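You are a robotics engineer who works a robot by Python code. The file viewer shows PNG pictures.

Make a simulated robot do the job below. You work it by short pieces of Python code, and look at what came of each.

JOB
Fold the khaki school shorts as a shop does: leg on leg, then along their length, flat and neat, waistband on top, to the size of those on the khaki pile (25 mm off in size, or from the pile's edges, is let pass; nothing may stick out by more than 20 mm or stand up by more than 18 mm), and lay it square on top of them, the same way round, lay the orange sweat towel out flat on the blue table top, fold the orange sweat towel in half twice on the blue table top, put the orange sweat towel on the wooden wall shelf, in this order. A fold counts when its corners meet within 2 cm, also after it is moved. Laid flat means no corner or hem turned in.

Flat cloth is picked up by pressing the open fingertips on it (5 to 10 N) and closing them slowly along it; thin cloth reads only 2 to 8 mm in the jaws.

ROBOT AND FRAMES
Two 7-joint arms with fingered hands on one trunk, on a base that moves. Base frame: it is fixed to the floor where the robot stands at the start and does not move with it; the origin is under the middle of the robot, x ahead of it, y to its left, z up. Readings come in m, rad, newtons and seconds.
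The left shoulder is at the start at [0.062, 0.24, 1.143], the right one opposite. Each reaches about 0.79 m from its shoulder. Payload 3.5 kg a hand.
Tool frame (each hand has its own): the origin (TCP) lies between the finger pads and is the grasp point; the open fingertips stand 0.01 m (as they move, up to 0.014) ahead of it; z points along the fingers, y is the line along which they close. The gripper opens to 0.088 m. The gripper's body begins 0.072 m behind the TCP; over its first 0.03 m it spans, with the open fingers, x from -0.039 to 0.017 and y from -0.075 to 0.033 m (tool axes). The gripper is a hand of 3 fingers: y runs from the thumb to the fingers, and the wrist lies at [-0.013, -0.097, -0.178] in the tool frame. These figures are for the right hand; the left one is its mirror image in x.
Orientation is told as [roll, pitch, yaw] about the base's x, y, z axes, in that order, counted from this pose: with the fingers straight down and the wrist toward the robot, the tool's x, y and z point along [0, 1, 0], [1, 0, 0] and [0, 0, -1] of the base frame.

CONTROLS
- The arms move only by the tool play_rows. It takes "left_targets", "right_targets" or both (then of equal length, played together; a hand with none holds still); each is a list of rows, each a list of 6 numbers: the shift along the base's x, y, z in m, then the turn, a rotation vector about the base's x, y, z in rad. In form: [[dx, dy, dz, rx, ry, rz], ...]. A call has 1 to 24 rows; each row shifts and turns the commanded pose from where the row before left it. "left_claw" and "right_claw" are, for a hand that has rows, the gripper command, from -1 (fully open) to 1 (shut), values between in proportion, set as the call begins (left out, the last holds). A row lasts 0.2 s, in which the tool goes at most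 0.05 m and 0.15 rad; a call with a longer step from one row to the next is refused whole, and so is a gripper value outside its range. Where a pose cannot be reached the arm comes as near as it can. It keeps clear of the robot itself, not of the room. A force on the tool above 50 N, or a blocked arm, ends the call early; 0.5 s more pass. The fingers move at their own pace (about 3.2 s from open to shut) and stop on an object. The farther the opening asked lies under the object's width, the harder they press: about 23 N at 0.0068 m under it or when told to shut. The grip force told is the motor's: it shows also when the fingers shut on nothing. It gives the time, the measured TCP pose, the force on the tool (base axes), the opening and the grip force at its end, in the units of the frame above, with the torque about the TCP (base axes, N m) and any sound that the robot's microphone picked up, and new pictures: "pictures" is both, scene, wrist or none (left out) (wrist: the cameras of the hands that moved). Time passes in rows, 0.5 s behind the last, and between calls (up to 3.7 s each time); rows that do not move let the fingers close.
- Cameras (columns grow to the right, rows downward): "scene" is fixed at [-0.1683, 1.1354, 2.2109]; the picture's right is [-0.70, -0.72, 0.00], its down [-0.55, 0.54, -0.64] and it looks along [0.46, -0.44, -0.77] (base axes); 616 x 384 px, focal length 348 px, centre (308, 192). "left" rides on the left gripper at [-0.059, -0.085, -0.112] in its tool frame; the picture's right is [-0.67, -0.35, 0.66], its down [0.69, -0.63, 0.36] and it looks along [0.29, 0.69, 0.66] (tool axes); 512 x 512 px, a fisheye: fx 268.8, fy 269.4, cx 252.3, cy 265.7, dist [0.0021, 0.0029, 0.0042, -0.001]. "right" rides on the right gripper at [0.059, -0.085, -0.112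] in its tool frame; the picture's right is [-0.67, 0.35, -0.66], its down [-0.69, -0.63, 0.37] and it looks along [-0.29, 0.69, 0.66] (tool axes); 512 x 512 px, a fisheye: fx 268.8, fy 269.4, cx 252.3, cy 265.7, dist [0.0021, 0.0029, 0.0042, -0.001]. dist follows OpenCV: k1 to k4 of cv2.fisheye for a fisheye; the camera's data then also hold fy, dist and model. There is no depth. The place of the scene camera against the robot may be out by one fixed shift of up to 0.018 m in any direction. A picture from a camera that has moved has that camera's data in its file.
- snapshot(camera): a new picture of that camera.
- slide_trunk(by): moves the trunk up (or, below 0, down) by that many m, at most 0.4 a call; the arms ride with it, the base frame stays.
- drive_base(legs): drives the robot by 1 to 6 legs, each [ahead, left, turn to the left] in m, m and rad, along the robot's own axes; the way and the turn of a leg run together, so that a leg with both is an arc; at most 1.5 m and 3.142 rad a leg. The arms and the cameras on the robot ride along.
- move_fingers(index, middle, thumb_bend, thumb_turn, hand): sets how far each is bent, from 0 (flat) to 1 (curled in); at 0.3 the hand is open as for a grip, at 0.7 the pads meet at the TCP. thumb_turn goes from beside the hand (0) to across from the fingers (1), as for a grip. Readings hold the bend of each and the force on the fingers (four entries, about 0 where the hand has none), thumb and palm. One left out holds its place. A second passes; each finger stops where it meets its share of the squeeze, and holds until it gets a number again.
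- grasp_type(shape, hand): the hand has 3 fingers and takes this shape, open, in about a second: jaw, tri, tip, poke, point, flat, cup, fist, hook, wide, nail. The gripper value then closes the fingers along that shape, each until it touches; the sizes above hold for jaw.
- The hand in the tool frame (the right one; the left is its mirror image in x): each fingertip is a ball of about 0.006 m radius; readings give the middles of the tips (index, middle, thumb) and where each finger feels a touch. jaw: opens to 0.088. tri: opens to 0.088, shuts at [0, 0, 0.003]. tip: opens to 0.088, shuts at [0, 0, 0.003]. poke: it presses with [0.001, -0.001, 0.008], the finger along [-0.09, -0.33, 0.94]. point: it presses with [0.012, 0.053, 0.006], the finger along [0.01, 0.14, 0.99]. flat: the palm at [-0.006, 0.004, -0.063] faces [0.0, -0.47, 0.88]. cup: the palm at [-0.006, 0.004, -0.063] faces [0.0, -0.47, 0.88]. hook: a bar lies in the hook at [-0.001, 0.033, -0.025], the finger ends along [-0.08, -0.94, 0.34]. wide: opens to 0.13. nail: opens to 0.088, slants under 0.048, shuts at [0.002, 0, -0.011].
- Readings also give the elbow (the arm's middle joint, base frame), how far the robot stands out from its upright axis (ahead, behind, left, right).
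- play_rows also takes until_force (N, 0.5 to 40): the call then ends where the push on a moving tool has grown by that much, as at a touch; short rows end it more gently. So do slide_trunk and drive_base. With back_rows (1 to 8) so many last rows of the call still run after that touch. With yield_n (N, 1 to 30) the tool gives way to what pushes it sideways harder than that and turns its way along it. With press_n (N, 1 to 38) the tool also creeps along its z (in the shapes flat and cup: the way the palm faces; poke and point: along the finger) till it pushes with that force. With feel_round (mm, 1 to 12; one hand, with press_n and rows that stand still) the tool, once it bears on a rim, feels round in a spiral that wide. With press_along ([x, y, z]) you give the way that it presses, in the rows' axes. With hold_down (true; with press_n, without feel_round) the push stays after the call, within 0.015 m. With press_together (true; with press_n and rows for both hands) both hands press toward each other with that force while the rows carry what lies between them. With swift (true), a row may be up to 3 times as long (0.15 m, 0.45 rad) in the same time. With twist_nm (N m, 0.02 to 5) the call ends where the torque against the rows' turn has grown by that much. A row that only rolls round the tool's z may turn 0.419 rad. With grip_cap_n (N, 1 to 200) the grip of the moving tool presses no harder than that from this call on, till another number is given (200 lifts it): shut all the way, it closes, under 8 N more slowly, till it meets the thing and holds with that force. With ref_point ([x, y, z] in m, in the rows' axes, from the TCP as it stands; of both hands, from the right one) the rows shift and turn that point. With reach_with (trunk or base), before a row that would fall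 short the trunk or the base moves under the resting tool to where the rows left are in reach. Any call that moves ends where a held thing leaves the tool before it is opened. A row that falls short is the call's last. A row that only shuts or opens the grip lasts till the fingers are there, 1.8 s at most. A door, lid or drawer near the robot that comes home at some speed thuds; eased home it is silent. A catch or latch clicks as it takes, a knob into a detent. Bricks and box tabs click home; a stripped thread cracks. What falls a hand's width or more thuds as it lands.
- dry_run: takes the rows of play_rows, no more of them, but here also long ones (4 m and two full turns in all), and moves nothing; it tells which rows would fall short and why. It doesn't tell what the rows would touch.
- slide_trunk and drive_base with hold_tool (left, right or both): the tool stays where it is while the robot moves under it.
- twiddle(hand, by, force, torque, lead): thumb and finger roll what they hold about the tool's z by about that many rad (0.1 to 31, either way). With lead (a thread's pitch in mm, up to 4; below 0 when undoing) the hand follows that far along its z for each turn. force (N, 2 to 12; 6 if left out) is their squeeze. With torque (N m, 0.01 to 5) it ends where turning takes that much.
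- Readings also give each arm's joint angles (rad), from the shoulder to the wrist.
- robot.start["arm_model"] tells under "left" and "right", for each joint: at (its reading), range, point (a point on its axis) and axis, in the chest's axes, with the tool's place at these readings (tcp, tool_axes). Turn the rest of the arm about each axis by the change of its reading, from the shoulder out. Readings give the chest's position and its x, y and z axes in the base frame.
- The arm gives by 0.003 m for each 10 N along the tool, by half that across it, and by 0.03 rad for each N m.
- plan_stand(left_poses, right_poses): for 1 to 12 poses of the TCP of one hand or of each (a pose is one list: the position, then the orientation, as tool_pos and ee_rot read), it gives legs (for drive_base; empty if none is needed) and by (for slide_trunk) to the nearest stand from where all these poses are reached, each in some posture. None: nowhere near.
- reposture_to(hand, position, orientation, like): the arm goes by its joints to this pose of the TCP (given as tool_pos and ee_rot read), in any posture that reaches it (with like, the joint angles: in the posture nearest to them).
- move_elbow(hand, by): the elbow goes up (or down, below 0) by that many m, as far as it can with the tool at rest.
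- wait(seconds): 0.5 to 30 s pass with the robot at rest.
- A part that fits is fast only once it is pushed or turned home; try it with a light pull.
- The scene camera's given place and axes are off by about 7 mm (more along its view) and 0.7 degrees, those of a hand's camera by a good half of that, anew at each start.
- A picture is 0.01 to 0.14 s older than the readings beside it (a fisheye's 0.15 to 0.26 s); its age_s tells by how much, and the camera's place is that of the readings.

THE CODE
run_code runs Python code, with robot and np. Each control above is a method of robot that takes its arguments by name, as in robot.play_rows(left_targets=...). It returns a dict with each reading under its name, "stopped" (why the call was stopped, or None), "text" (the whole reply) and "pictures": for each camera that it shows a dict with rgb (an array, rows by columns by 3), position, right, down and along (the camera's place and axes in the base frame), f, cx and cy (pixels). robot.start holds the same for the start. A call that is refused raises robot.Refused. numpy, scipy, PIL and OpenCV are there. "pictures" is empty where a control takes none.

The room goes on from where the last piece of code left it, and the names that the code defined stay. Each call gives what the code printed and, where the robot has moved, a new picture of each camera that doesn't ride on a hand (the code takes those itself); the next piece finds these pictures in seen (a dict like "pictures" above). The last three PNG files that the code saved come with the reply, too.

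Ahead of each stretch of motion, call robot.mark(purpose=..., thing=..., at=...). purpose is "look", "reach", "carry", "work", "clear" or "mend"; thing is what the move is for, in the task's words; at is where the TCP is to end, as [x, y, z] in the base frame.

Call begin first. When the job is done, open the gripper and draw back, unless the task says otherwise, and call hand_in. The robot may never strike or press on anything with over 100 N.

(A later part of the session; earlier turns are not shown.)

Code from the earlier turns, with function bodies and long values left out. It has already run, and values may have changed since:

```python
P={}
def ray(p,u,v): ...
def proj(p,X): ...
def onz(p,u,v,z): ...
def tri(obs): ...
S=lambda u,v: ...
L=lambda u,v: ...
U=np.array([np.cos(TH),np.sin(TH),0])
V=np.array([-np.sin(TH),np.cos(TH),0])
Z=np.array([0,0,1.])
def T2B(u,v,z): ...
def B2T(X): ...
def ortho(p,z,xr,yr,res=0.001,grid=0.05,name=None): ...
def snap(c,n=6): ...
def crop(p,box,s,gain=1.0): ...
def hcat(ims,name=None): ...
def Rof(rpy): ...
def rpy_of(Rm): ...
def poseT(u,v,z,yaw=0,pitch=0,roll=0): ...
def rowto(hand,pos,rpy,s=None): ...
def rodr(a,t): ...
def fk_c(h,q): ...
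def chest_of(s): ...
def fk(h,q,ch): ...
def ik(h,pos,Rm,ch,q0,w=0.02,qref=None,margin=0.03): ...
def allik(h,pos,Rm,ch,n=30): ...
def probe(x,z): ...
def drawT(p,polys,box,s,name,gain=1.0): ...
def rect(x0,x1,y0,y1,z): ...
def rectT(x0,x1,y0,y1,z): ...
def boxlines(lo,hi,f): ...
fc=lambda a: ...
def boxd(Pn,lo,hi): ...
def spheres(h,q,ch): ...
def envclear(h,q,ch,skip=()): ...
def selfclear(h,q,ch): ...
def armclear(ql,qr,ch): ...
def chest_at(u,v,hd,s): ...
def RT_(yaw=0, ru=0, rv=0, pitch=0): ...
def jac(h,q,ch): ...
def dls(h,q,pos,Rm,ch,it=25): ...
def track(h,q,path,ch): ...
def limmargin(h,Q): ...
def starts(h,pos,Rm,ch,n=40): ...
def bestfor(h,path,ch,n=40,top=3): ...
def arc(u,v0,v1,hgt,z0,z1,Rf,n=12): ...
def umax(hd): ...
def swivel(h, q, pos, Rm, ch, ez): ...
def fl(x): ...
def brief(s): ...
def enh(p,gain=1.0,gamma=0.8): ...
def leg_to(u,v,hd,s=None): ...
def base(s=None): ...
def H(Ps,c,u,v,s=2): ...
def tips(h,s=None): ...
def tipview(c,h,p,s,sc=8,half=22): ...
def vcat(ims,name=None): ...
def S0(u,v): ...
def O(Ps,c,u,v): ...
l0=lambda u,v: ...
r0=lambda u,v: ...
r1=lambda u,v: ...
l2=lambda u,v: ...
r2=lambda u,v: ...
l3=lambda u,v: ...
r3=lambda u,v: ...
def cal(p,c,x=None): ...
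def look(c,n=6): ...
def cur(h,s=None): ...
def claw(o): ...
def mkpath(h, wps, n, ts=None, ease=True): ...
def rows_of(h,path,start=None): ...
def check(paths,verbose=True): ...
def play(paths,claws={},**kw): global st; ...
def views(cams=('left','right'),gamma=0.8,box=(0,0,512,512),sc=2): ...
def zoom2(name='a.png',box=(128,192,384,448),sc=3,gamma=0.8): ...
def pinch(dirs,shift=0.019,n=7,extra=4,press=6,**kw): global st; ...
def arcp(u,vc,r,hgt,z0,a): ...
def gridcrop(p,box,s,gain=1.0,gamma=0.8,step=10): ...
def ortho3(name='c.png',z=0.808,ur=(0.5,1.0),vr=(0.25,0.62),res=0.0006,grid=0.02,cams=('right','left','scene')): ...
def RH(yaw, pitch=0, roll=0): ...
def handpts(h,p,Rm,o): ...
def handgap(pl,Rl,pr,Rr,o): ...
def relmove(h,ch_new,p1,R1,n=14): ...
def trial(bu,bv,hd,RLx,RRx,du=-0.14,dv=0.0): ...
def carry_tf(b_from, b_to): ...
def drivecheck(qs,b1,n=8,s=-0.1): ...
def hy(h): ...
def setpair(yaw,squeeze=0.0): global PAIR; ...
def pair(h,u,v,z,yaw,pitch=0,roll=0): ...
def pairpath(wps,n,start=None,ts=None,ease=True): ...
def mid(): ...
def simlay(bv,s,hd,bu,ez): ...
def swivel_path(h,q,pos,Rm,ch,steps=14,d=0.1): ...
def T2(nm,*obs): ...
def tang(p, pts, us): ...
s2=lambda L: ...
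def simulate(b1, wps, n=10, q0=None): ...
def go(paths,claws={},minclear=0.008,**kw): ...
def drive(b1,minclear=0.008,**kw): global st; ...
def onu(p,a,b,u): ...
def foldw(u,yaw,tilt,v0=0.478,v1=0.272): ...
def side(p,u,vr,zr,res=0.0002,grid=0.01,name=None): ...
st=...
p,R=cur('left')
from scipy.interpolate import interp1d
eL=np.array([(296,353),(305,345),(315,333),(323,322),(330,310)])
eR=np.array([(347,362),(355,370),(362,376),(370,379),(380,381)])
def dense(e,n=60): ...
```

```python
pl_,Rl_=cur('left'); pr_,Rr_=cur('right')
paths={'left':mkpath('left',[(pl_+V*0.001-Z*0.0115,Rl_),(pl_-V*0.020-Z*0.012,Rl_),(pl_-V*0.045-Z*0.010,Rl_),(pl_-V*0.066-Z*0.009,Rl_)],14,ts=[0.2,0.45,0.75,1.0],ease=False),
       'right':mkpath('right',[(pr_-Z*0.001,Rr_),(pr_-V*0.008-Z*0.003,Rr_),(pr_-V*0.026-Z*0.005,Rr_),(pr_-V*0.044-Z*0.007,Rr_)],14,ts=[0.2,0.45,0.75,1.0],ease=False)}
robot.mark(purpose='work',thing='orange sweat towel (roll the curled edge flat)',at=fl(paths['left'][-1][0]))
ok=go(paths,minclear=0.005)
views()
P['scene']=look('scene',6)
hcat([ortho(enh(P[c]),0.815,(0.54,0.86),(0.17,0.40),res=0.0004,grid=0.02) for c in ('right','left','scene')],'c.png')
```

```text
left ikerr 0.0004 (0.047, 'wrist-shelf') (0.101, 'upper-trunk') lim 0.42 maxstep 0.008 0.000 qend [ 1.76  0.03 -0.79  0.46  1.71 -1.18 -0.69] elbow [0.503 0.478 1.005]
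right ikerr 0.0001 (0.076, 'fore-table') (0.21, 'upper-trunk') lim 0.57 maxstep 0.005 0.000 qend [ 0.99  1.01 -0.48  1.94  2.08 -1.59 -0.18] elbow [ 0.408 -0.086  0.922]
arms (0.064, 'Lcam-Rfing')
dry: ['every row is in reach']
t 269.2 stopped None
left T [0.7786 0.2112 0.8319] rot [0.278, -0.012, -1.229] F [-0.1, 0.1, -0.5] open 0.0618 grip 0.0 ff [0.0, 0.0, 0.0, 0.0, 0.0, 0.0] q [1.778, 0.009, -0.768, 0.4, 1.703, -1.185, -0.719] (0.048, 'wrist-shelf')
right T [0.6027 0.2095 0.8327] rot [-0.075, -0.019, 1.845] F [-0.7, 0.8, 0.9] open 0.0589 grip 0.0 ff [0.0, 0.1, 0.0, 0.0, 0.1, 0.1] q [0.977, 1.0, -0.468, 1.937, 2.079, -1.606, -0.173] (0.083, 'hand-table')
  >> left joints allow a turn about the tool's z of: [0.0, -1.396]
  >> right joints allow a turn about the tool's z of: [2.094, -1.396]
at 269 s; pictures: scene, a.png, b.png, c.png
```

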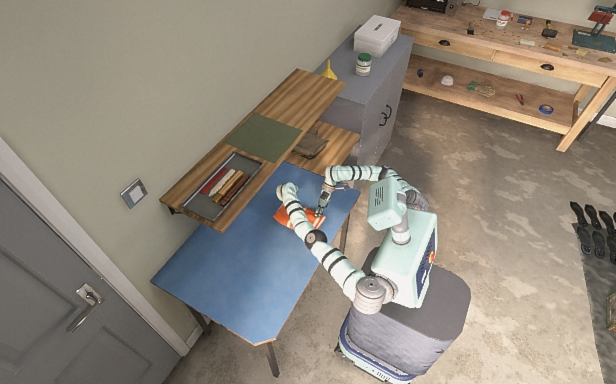

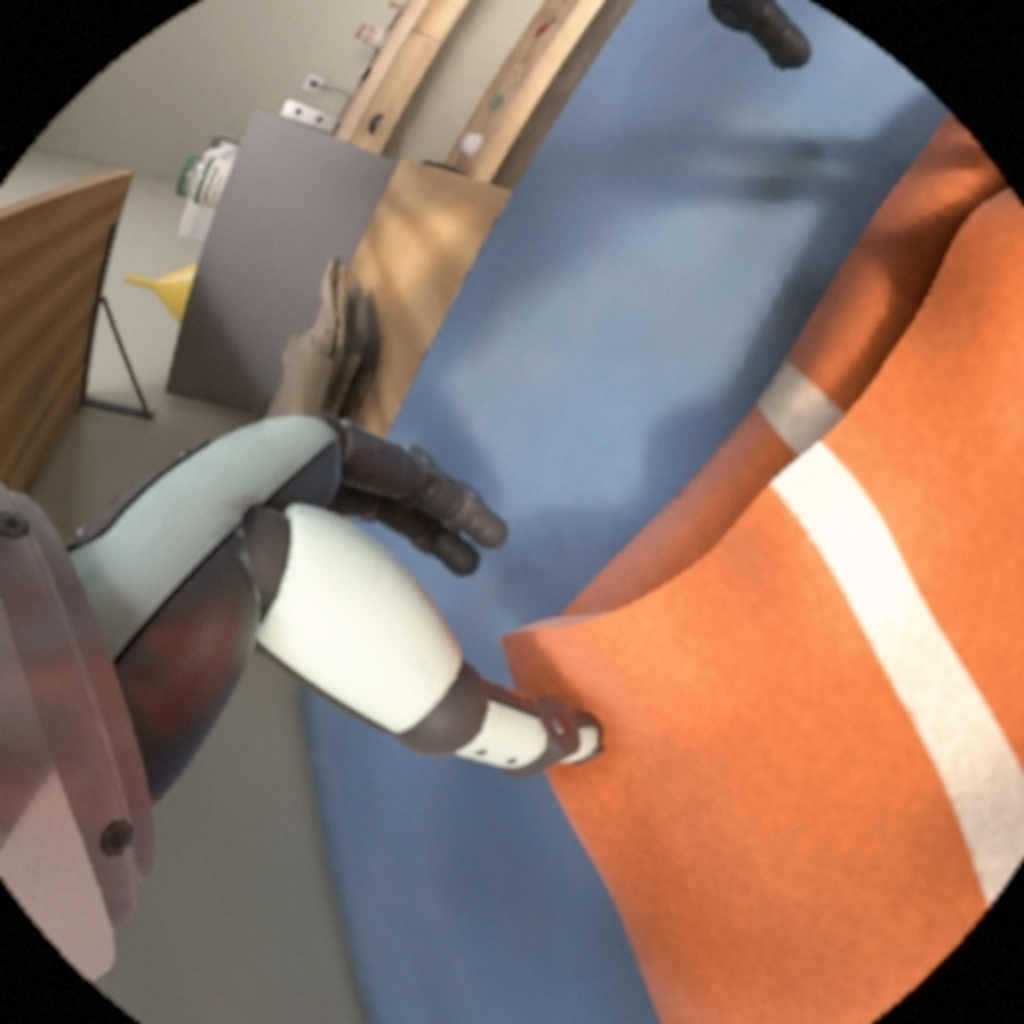

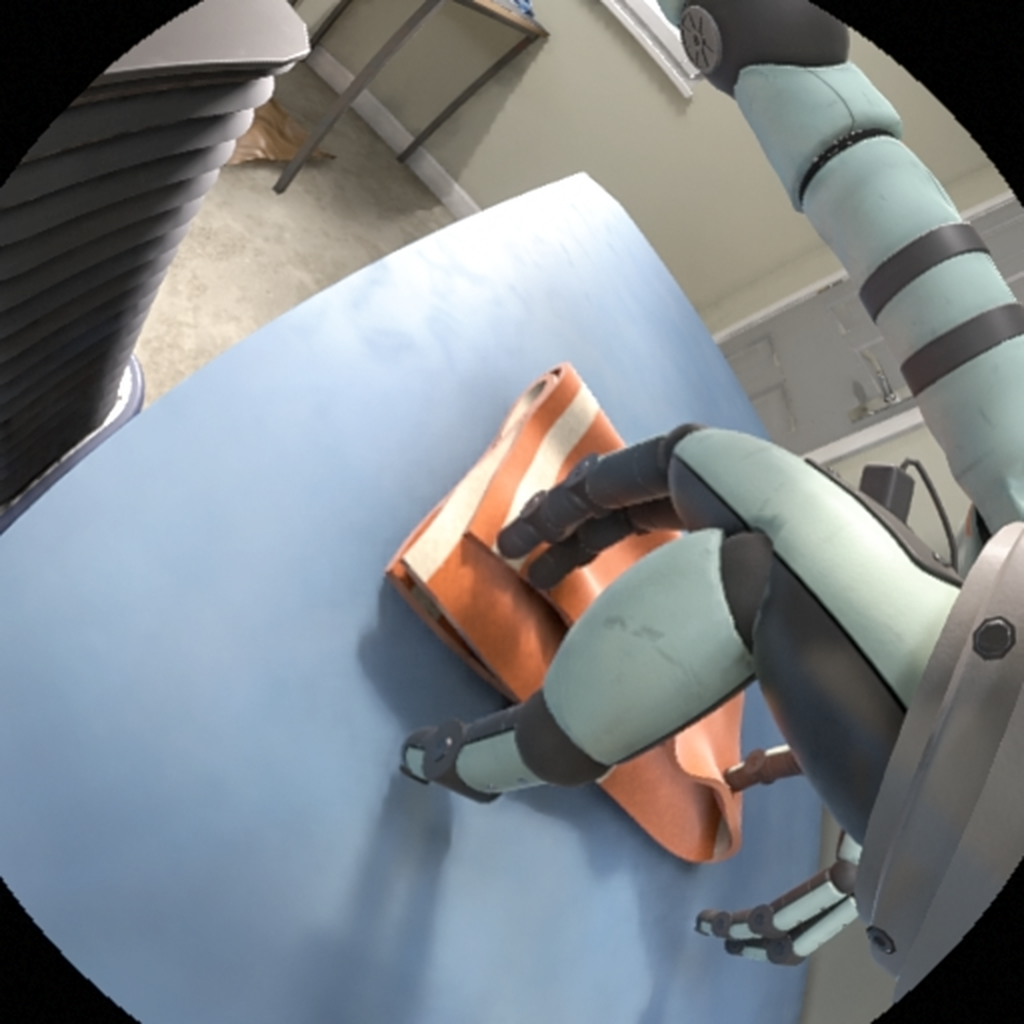

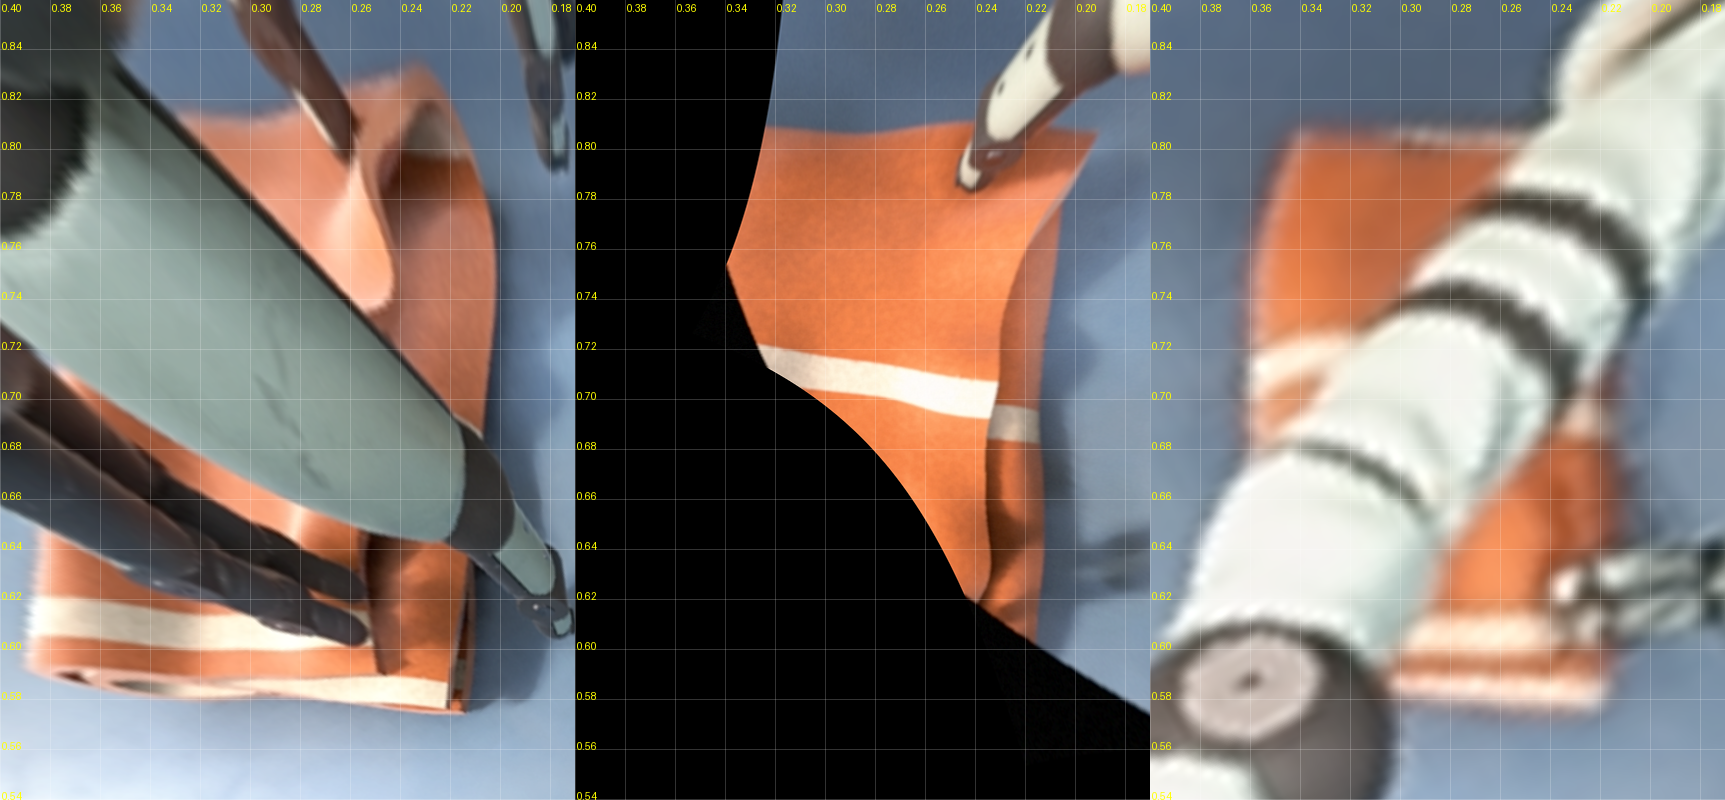

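```python
gridcrop(P['right'],(180,170,340,360),6).save('a.png')
vcat([side(enh(P['right']),u,(0.20,0.38),(0.79,0.87),res=0.00018) for u in (0.578,0.586)],'b.png')
hcat([gridcrop(P['right'],(290,340,400,450),7),gridcrop(P['left'],(230,250,360,400),5)],'c.png')
for h in ('left','right'):
    print(h,np.round(B2T(P[h]['position']),4)); print(np.round([B2T(t) for t in tips(h)],4))
```

```text
left [0.6907 0.2935 0.9205]
[[0.776  0.1757 0.8273]
 [0.789  0.1751 0.832 ]
 [0.7783 0.2475 0.8289]]
right [0.5357 0.1299 0.9349]
[[0.599  0.2459 0.8305]
 [0.6135 0.2457 0.8314]
 [0.6018 0.1724 0.8294]]
at 269 s; pictures: a.png, b.png, c.png
```

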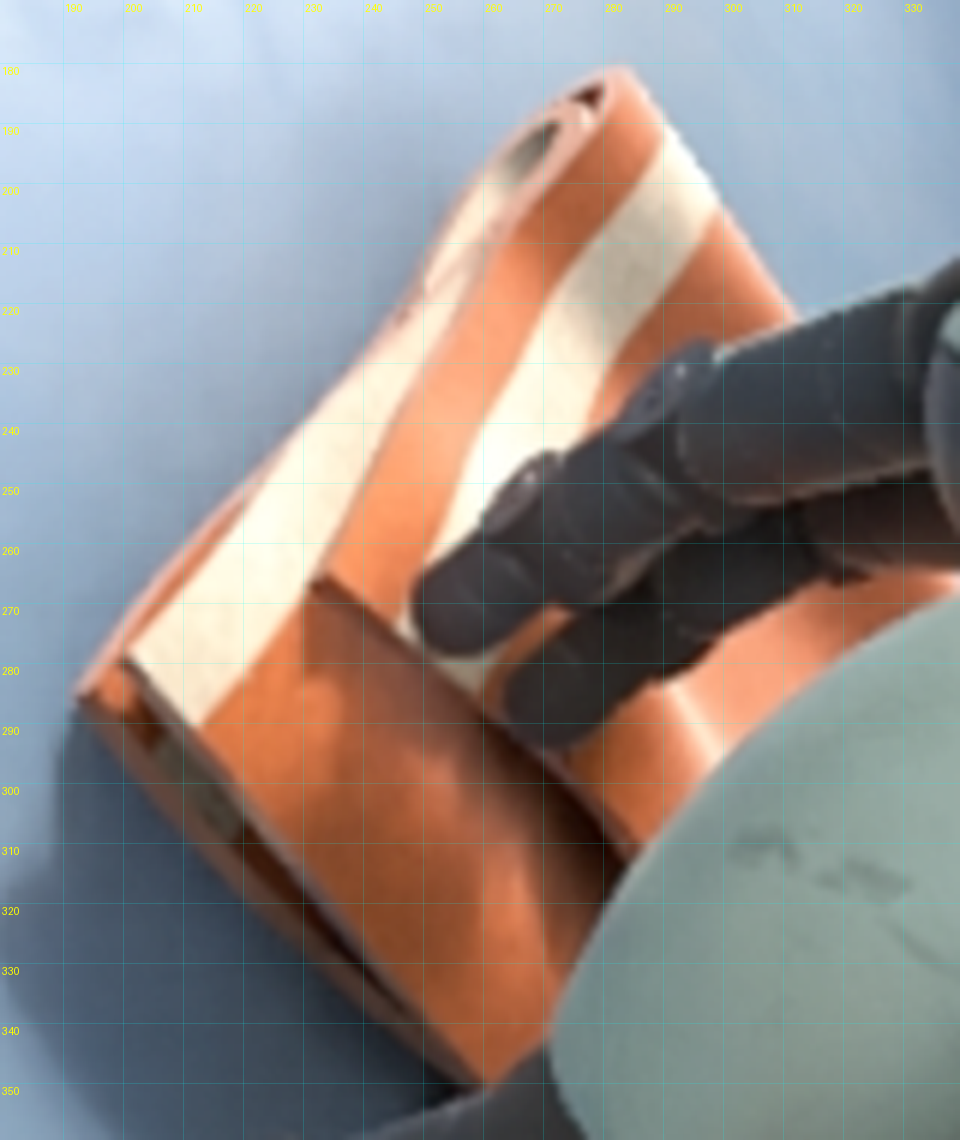

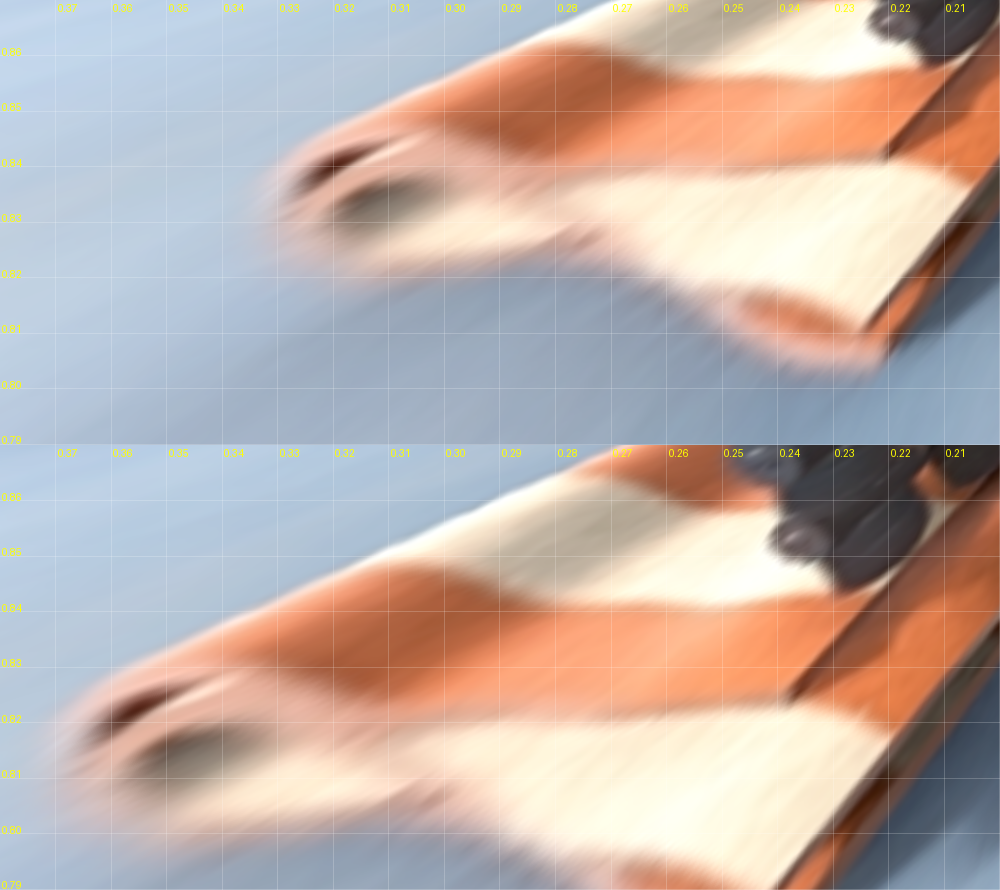

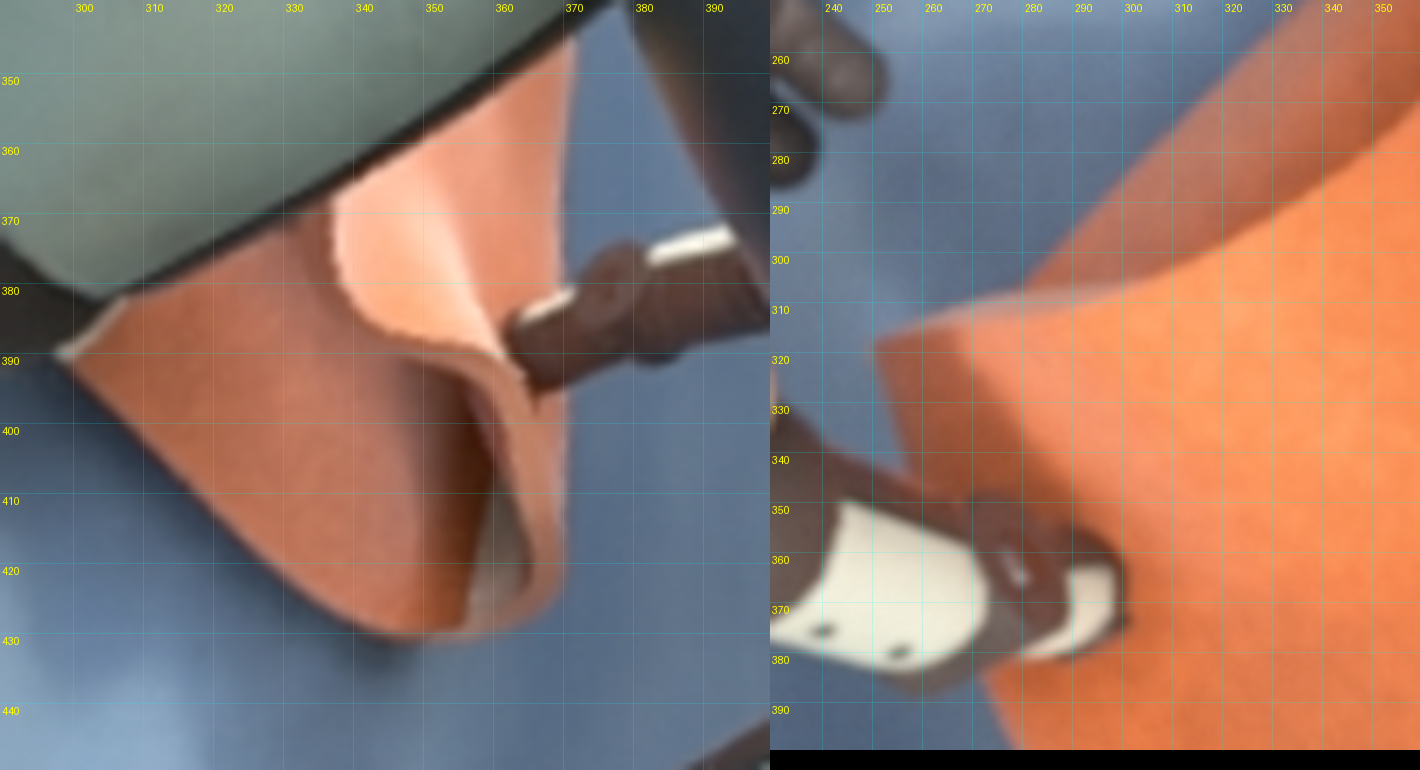

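```python
def oz(c,u,v,zs):
    print(c,(u,v),[tuple(np.round(B2T(onz(P[c],u,v,z)),4)) for z in zs])
oz('right',192.5,285.5,(0.800,0.804))
oz('right',200.5,279,(0.808,0.812,0.816))
oz('right',232,267,(0.816,0.82,0.824,0.828))
# far crease end, mid-stripe ends
X=T2('far crease end (outermost)',(P['left'],251,319),(P['right'],369,423))
X=T2('far crease end (b)',(P['left'],251,319),(P['right'],367,426))
X=T2('L3 mid stripe far side',H(P,'left',757,406),(P['right'],298,390))
Ps_hold=dict(P)
hcat([gridcrop(P['left'],(340,40,512,290),4),gridcrop(P['scene'],(265,190,335,245),12)],'a.png')
```

```text
right (192.5, 285.5) [(np.float64(0.5799), np.float64(0.2247), np.float64(0.8)), (np.float64(0.5786), np.float64(0.2219), np.float64(0.804))]
right (200.5, 279) [(np.float64(0.5793), np.float64(0.2268), np.float64(0.808)), (np.float64(0.5779), np.float64(0.2237), np.float64(0.812)), (np.float64(0.5766), np.float64(0.2207), np.float64(0.816))]
right (232, 267) [(np.float64(0.5901), np.float64(0.2456), np.float64(0.816)), (np.float64(0.5883), np.float64(0.2417), np.float64(0.82)), (np.float64(0.5865), np.float64(0.2378), np.float64(0.824)), (np.float64(0.5846), np.float64(0.2339), np.float64(0.828))]
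far crease end (outermost) [0.782 0.213 0.836] [0.0008 0.0008]
far crease end (b) [0.785 0.211 0.833] [0.001 0.001]
L3 mid stripe far side [0.695 0.212 0.808] [0.0013 0.0013]
at 269 s; pictures: a.png
```

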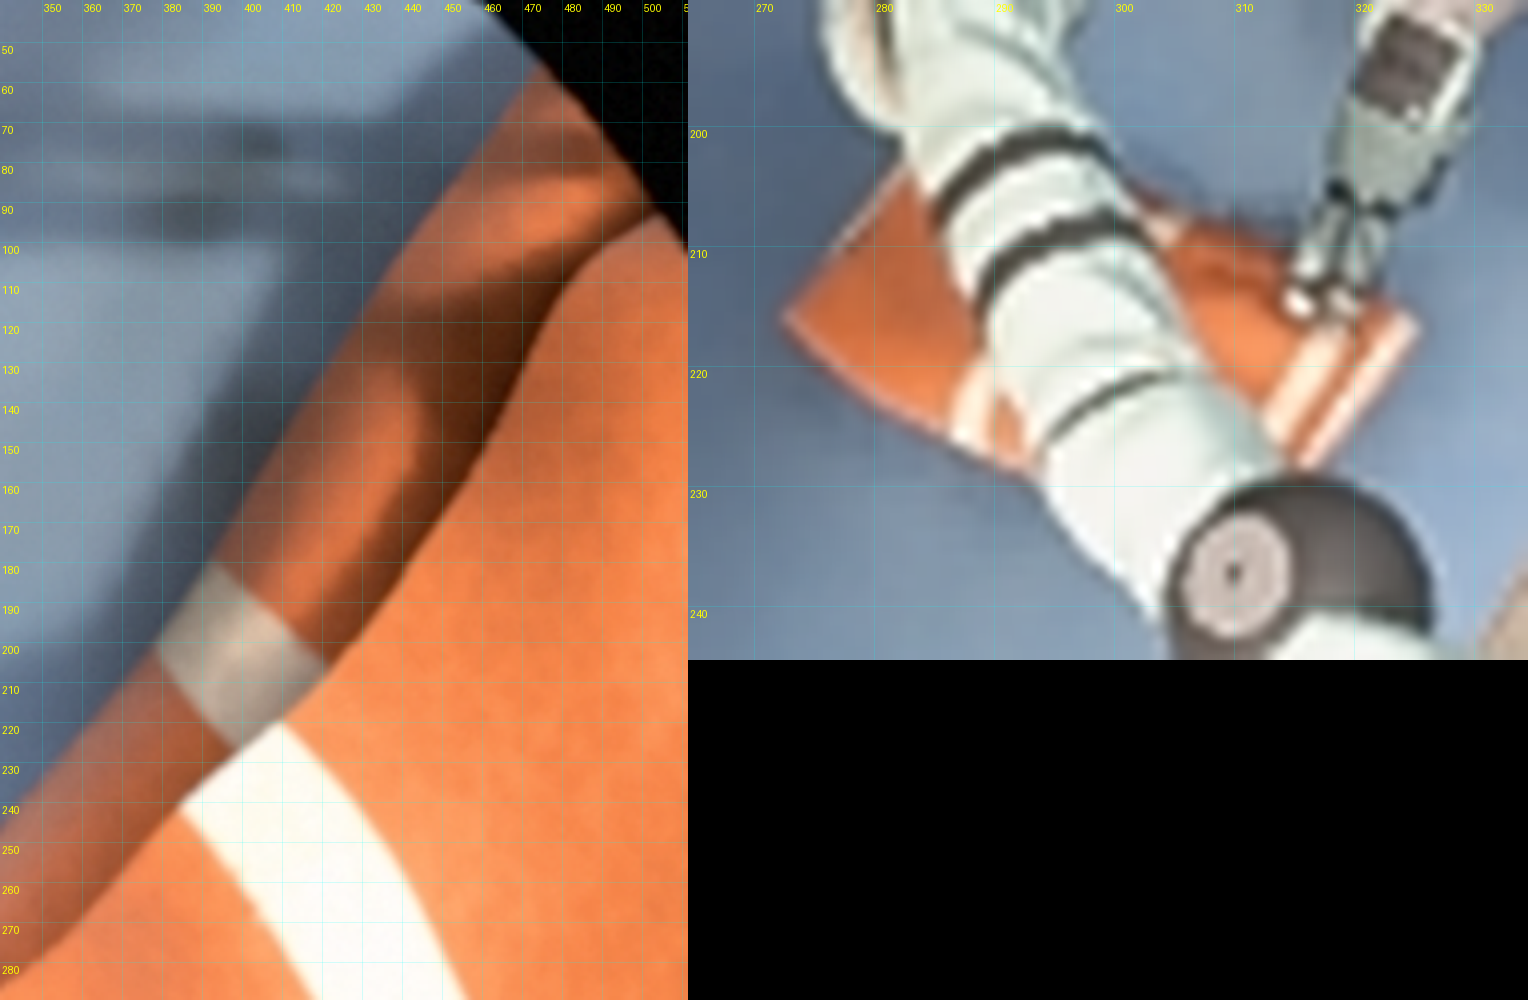

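```python
pr_,Rr_=cur('right')
tgt=pr_+V*0.012-Z*0.0080+U*0.001
robot.mark(purpose='work',thing='orange sweat towel (draw the top corner onto the others)',at=fl(tgt))
ok=go({'right':mkpath('right',[(pr_+V*0.009+Z*0.001+U*0.001,Rr_),(tgt,Rr_)],4)},minclear=0.005)
print(np.round([B2T(t) for t in tips('right')],4))
P['right']=look('right',6)
gridcrop(P['right'],(160,170,340,360),5).save('a.png')
print([ (k,v) for k,v in st.items() if k.startswith('right') and ('touch' in k or 'force' in k)])
```

```text
right ikerr 0.0001 (0.073, 'hand-table') (0.215, 'upper-trunk') lim 0.58 maxstep 0.005 0.000 qend [ 0.99  0.96 -0.5   1.93  2.03 -1.6  -0.16] elbow [ 0.412 -0.077  0.912]
arms (0.058, 'Lcam-Rfing')
dry: ['every row is in reach']
t 270.4 stopped None
left T [0.7784 0.2111 0.832 ] rot [0.278, -0.01, -1.229] F [-0.2, 0.1, -0.4] open 0.0618 grip 0.0 ff [0.0, 0.1, 0.0, 0.0, 0.1, 0.1] q [1.778, 0.01, -0.77, 0.401, 1.703, -1.185, -0.717] (0.048, 'wrist-shelf')
right T [0.6032 0.2211 0.8255] rot [-0.075, -0.021, 1.845] F [0.0, -0.1, 0.5] open 0.0586 grip 0.1 ff [0.0, 0.1, 0.1, 0.0, 0.0, 0.0] q [0.984, 0.969, -0.492, 1.936, 2.039, -1.592, -0.161] (0.077, 'hand-table')
  >> right joints allow a turn about the tool's z of: [2.094, -1.396]
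[[0.5995 0.2575 0.8234]
 [0.6146 0.2565 0.8233]
 [0.6023 0.184  0.8221]]
[('right_contact_force', [0.0, -0.1, 0.5]), ('right_finger_force', 0.1), ('right_finger forces', [0.0, 0.1, 0.1, 0.0, 0.0, 0.0])]
at 270 s; pictures: scene, a.png
```

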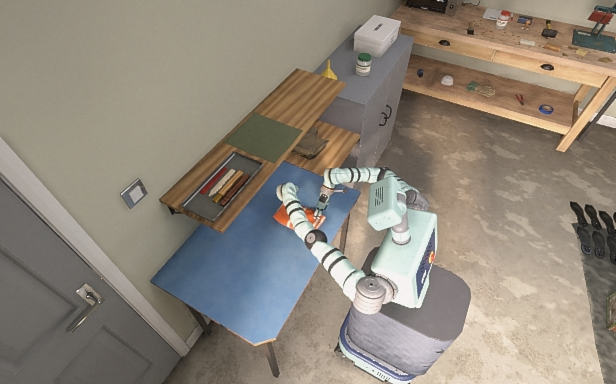

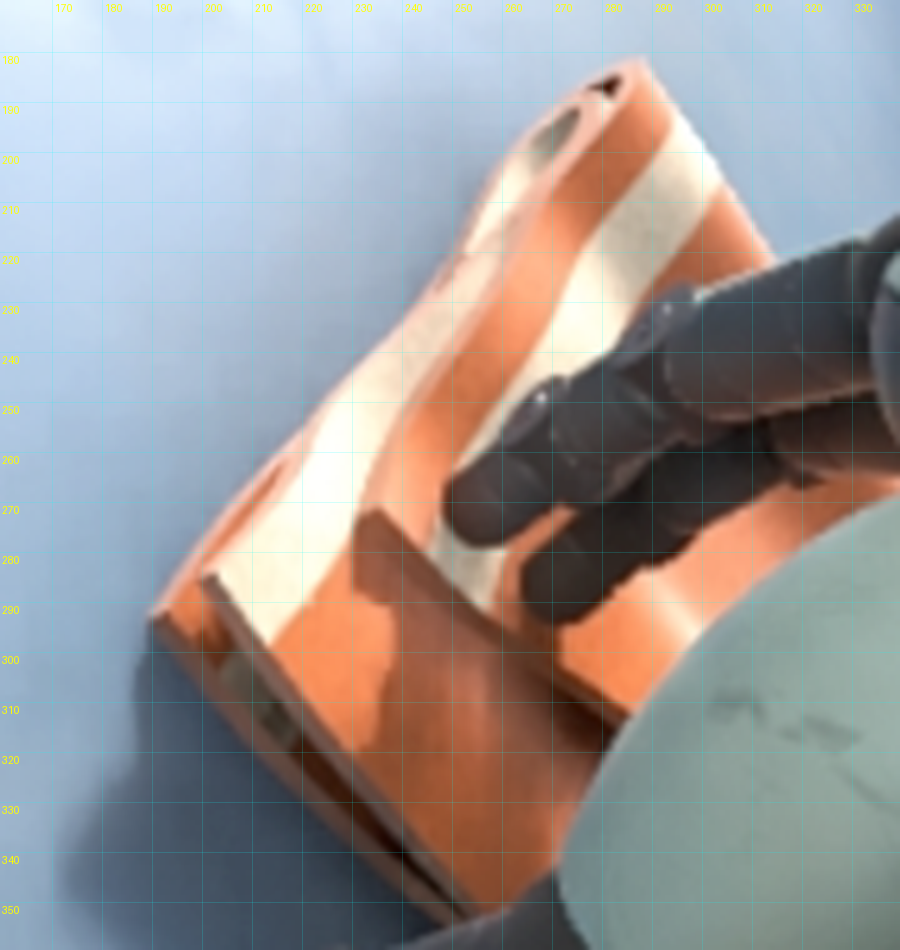

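```python
oz('right',190.5,293,(0.800,0.804))
oz('right',200.5,285,(0.808,0.812,0.816))
oz('right',234,272,(0.816,0.82,0.824,0.828))
Pa=P['right']
pr_,Rr_=cur('right')
tgt=pr_-V*0.013-U*0.005-Z*0.001
ok=go({'right':mkpath('right',[(pr_-V*0.001-Z*0.001,Rr_),(tgt,Rr_)],6)},minclear=0.005)
print(np.round([B2T(t) for t in tips('right')],4))
P['right']=look('right',6)
gridcrop(P['right'],(160,170,340,360),5).save('a.png')
hcat([ortho(enh(p),0.815,(0.56,0.66),(0.19,0.39),res=0.00025,grid=0.01) for p in (Pa,P['right'])],'b.png')
```

```text
right (190.5, 293) [(np.float64(0.5796), np.float64(0.2265), np.float64(0.8)), (np.float64(0.5783), np.float64(0.2238), np.float64(0.804))]
right (200.5, 285) [(np.float64(0.5794), np.float64(0.2299), np.float64(0.808)), (np.float64(0.5779), np.float64(0.2269), np.float64(0.812)), (np.float64(0.5765), np.float64(0.224), np.float64(0.816))]
right (234, 272) [(np.float64(0.5902), np.float64(0.2487), np.float64(0.816)), (np.float64(0.5883), np.float64(0.2449), np.float64(0.82)), (np.float64(0.5863), np.float64(0.241), np.float64(0.824)), (np.float64(0.5844), np.float64(0.2372), np.float64(0.828))]
right ikerr 0.0001 (0.073, 'hand-table') (0.216, 'upper-trunk') lim 0.57 maxstep 0.003 0.000 qend [ 0.95  0.99 -0.47  1.95  2.05 -1.59 -0.19] elbow [ 0.402 -0.087  0.914]
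arms (0.062, 'Lcam-Rfing')
dry: ['every row is in reach']
t 271.9 stopped None
left T [0.7785 0.2112 0.832 ] rot [0.278, -0.01, -1.229] F [-0.2, -0.1, -0.6] open 0.0618 grip 0.0 ff [0.0, 0.1, 0.0, 0.0, 0.1, 0.1] q [1.778, 0.009, -0.77, 0.401, 1.703, -1.185, -0.717] (0.048, 'wrist-shelf')
right T [0.5983 0.2081 0.8243] rot [-0.075, -0.021, 1.845] F [1.0, 1.2, 2.7] open 0.0594 grip 0.1 ff [0.1, 0.1, 0.1, 0.0, 0.1, 0.1] q [0.948, 1.004, -0.468, 1.953, 2.059, -1.585, -0.187] (0.075, 'hand-table')
  >> right joints allow a turn about the tool's z of: [2.094, -1.745]
[[0.5946 0.2445 0.8222]
 [0.609  0.2453 0.8231]
 [0.5974 0.171  0.8209]]
at 272 s; pictures: scene, a.png, b.png
```

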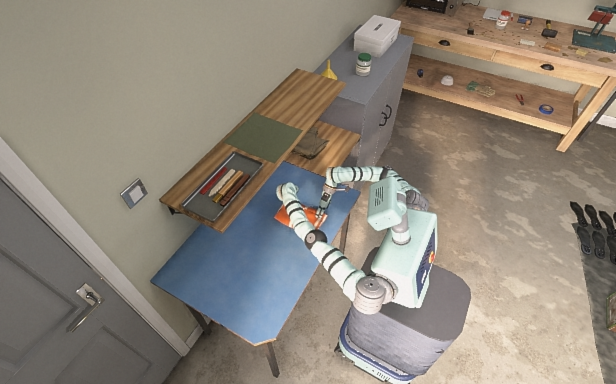

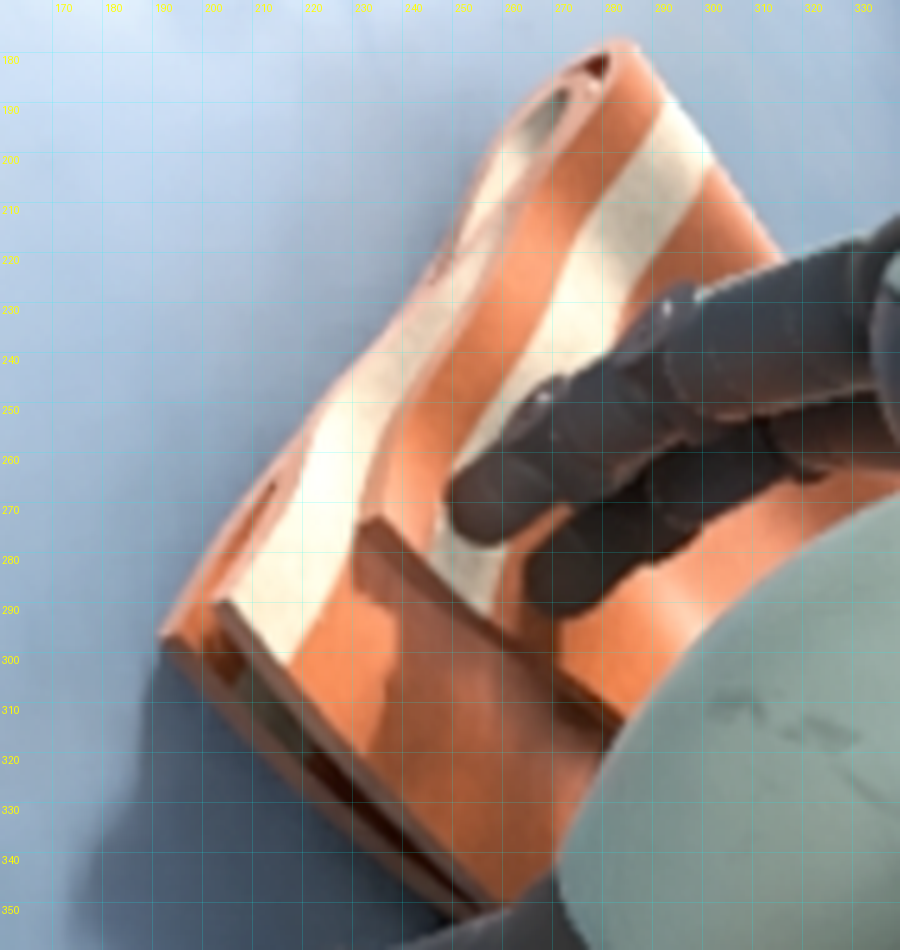

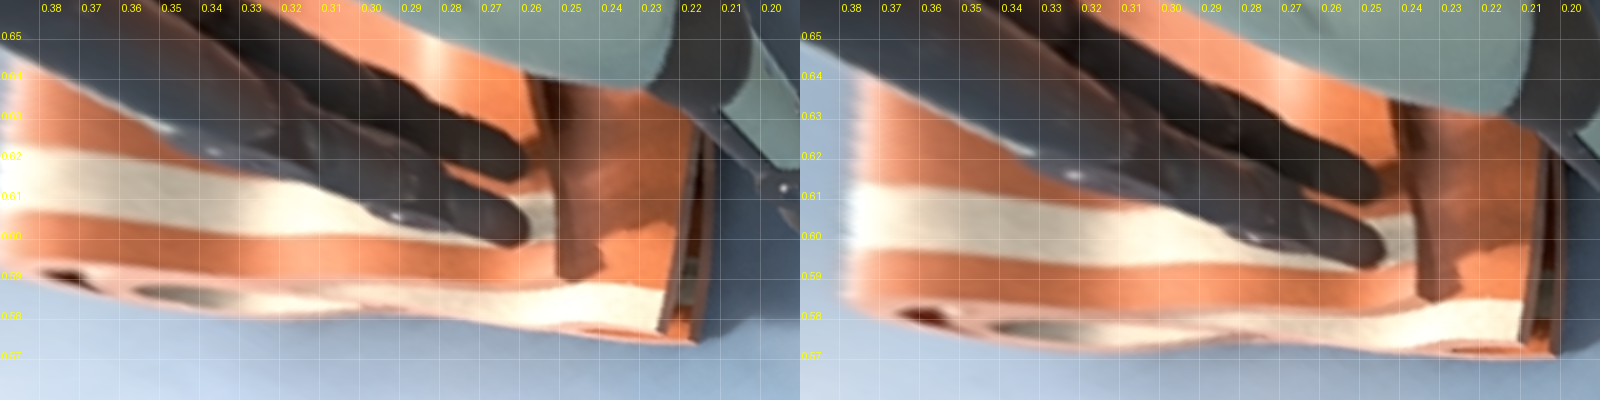

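```python
Pb=P['right']
pr_,Rr_=cur('right')
RUr=RT_(88,5,-4,-1)
tgt=T2B(0.606,0.2255,0.8235)
robot.mark(purpose='mend',thing='orange sweat towel (take the upper half to refold it the other way)',at=fl(tgt))
ok=go({'right':mkpath('right',[(pr_+Z*0.009+V*0.003,Rr_),(T2B(0.605,0.224,0.832),RUr),(tgt,RUr)],7)},claws={'right':0.047},minclear=0.005)
for h in ('left','right'): print(np.round([B2T(t) for t in tips(h)],4))
views()
hcat([gridcrop(Pb,(170,240,300,380),6),gridcrop(P['right'],(150,240,300,400),6)],'c.png')
```

```text
right ikerr 0.0001 (0.068, 'fore-table') (0.214, 'upper-trunk') lim 0.56 maxstep 0.006 0.025 qend [ 0.94  0.94 -0.45  1.9   2.05 -1.54 -0.24] elbow [ 0.405 -0.077  0.901]
arms (0.056, 'Lcam-Rfing')
dry: ['every row is in reach']
t 273.6 stopped None
left T [0.7786 0.2111 0.832 ] rot [0.278, -0.01, -1.229] F [-0.1, -0.1, -0.5] open 0.0618 grip 0.1 ff [0.0, 0.0, 0.1, 0.1, 0.0, 0.0] q [1.778, 0.01, -0.77, 0.401, 1.703, -1.185, -0.717] (0.048, 'wrist-shelf')
right T [0.6059 0.2257 0.8234] rot [-0.063, -0.107, 1.847] F [0.5, -0.2, 1.8] open 0.0464 grip 0.1 ff [0.0, 0.1, 0.1, 0.0, 0.0, 0.0] q [0.939, 0.946, -0.452, 1.908, 2.061, -1.541, -0.236] (0.07, 'fore-table')
  >> right joints allow a turn about the tool's z of: [2.094, -1.571]
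[[0.7759 0.1756 0.8274]
 [0.789  0.175  0.832 ]
 [0.7782 0.2474 0.829 ]]
[[0.6015 0.2548 0.8222]
 [0.6157 0.2547 0.8242]
 [0.6053 0.1962 0.8185]]
at 274 s; pictures: scene, a.png, b.png, c.png
```

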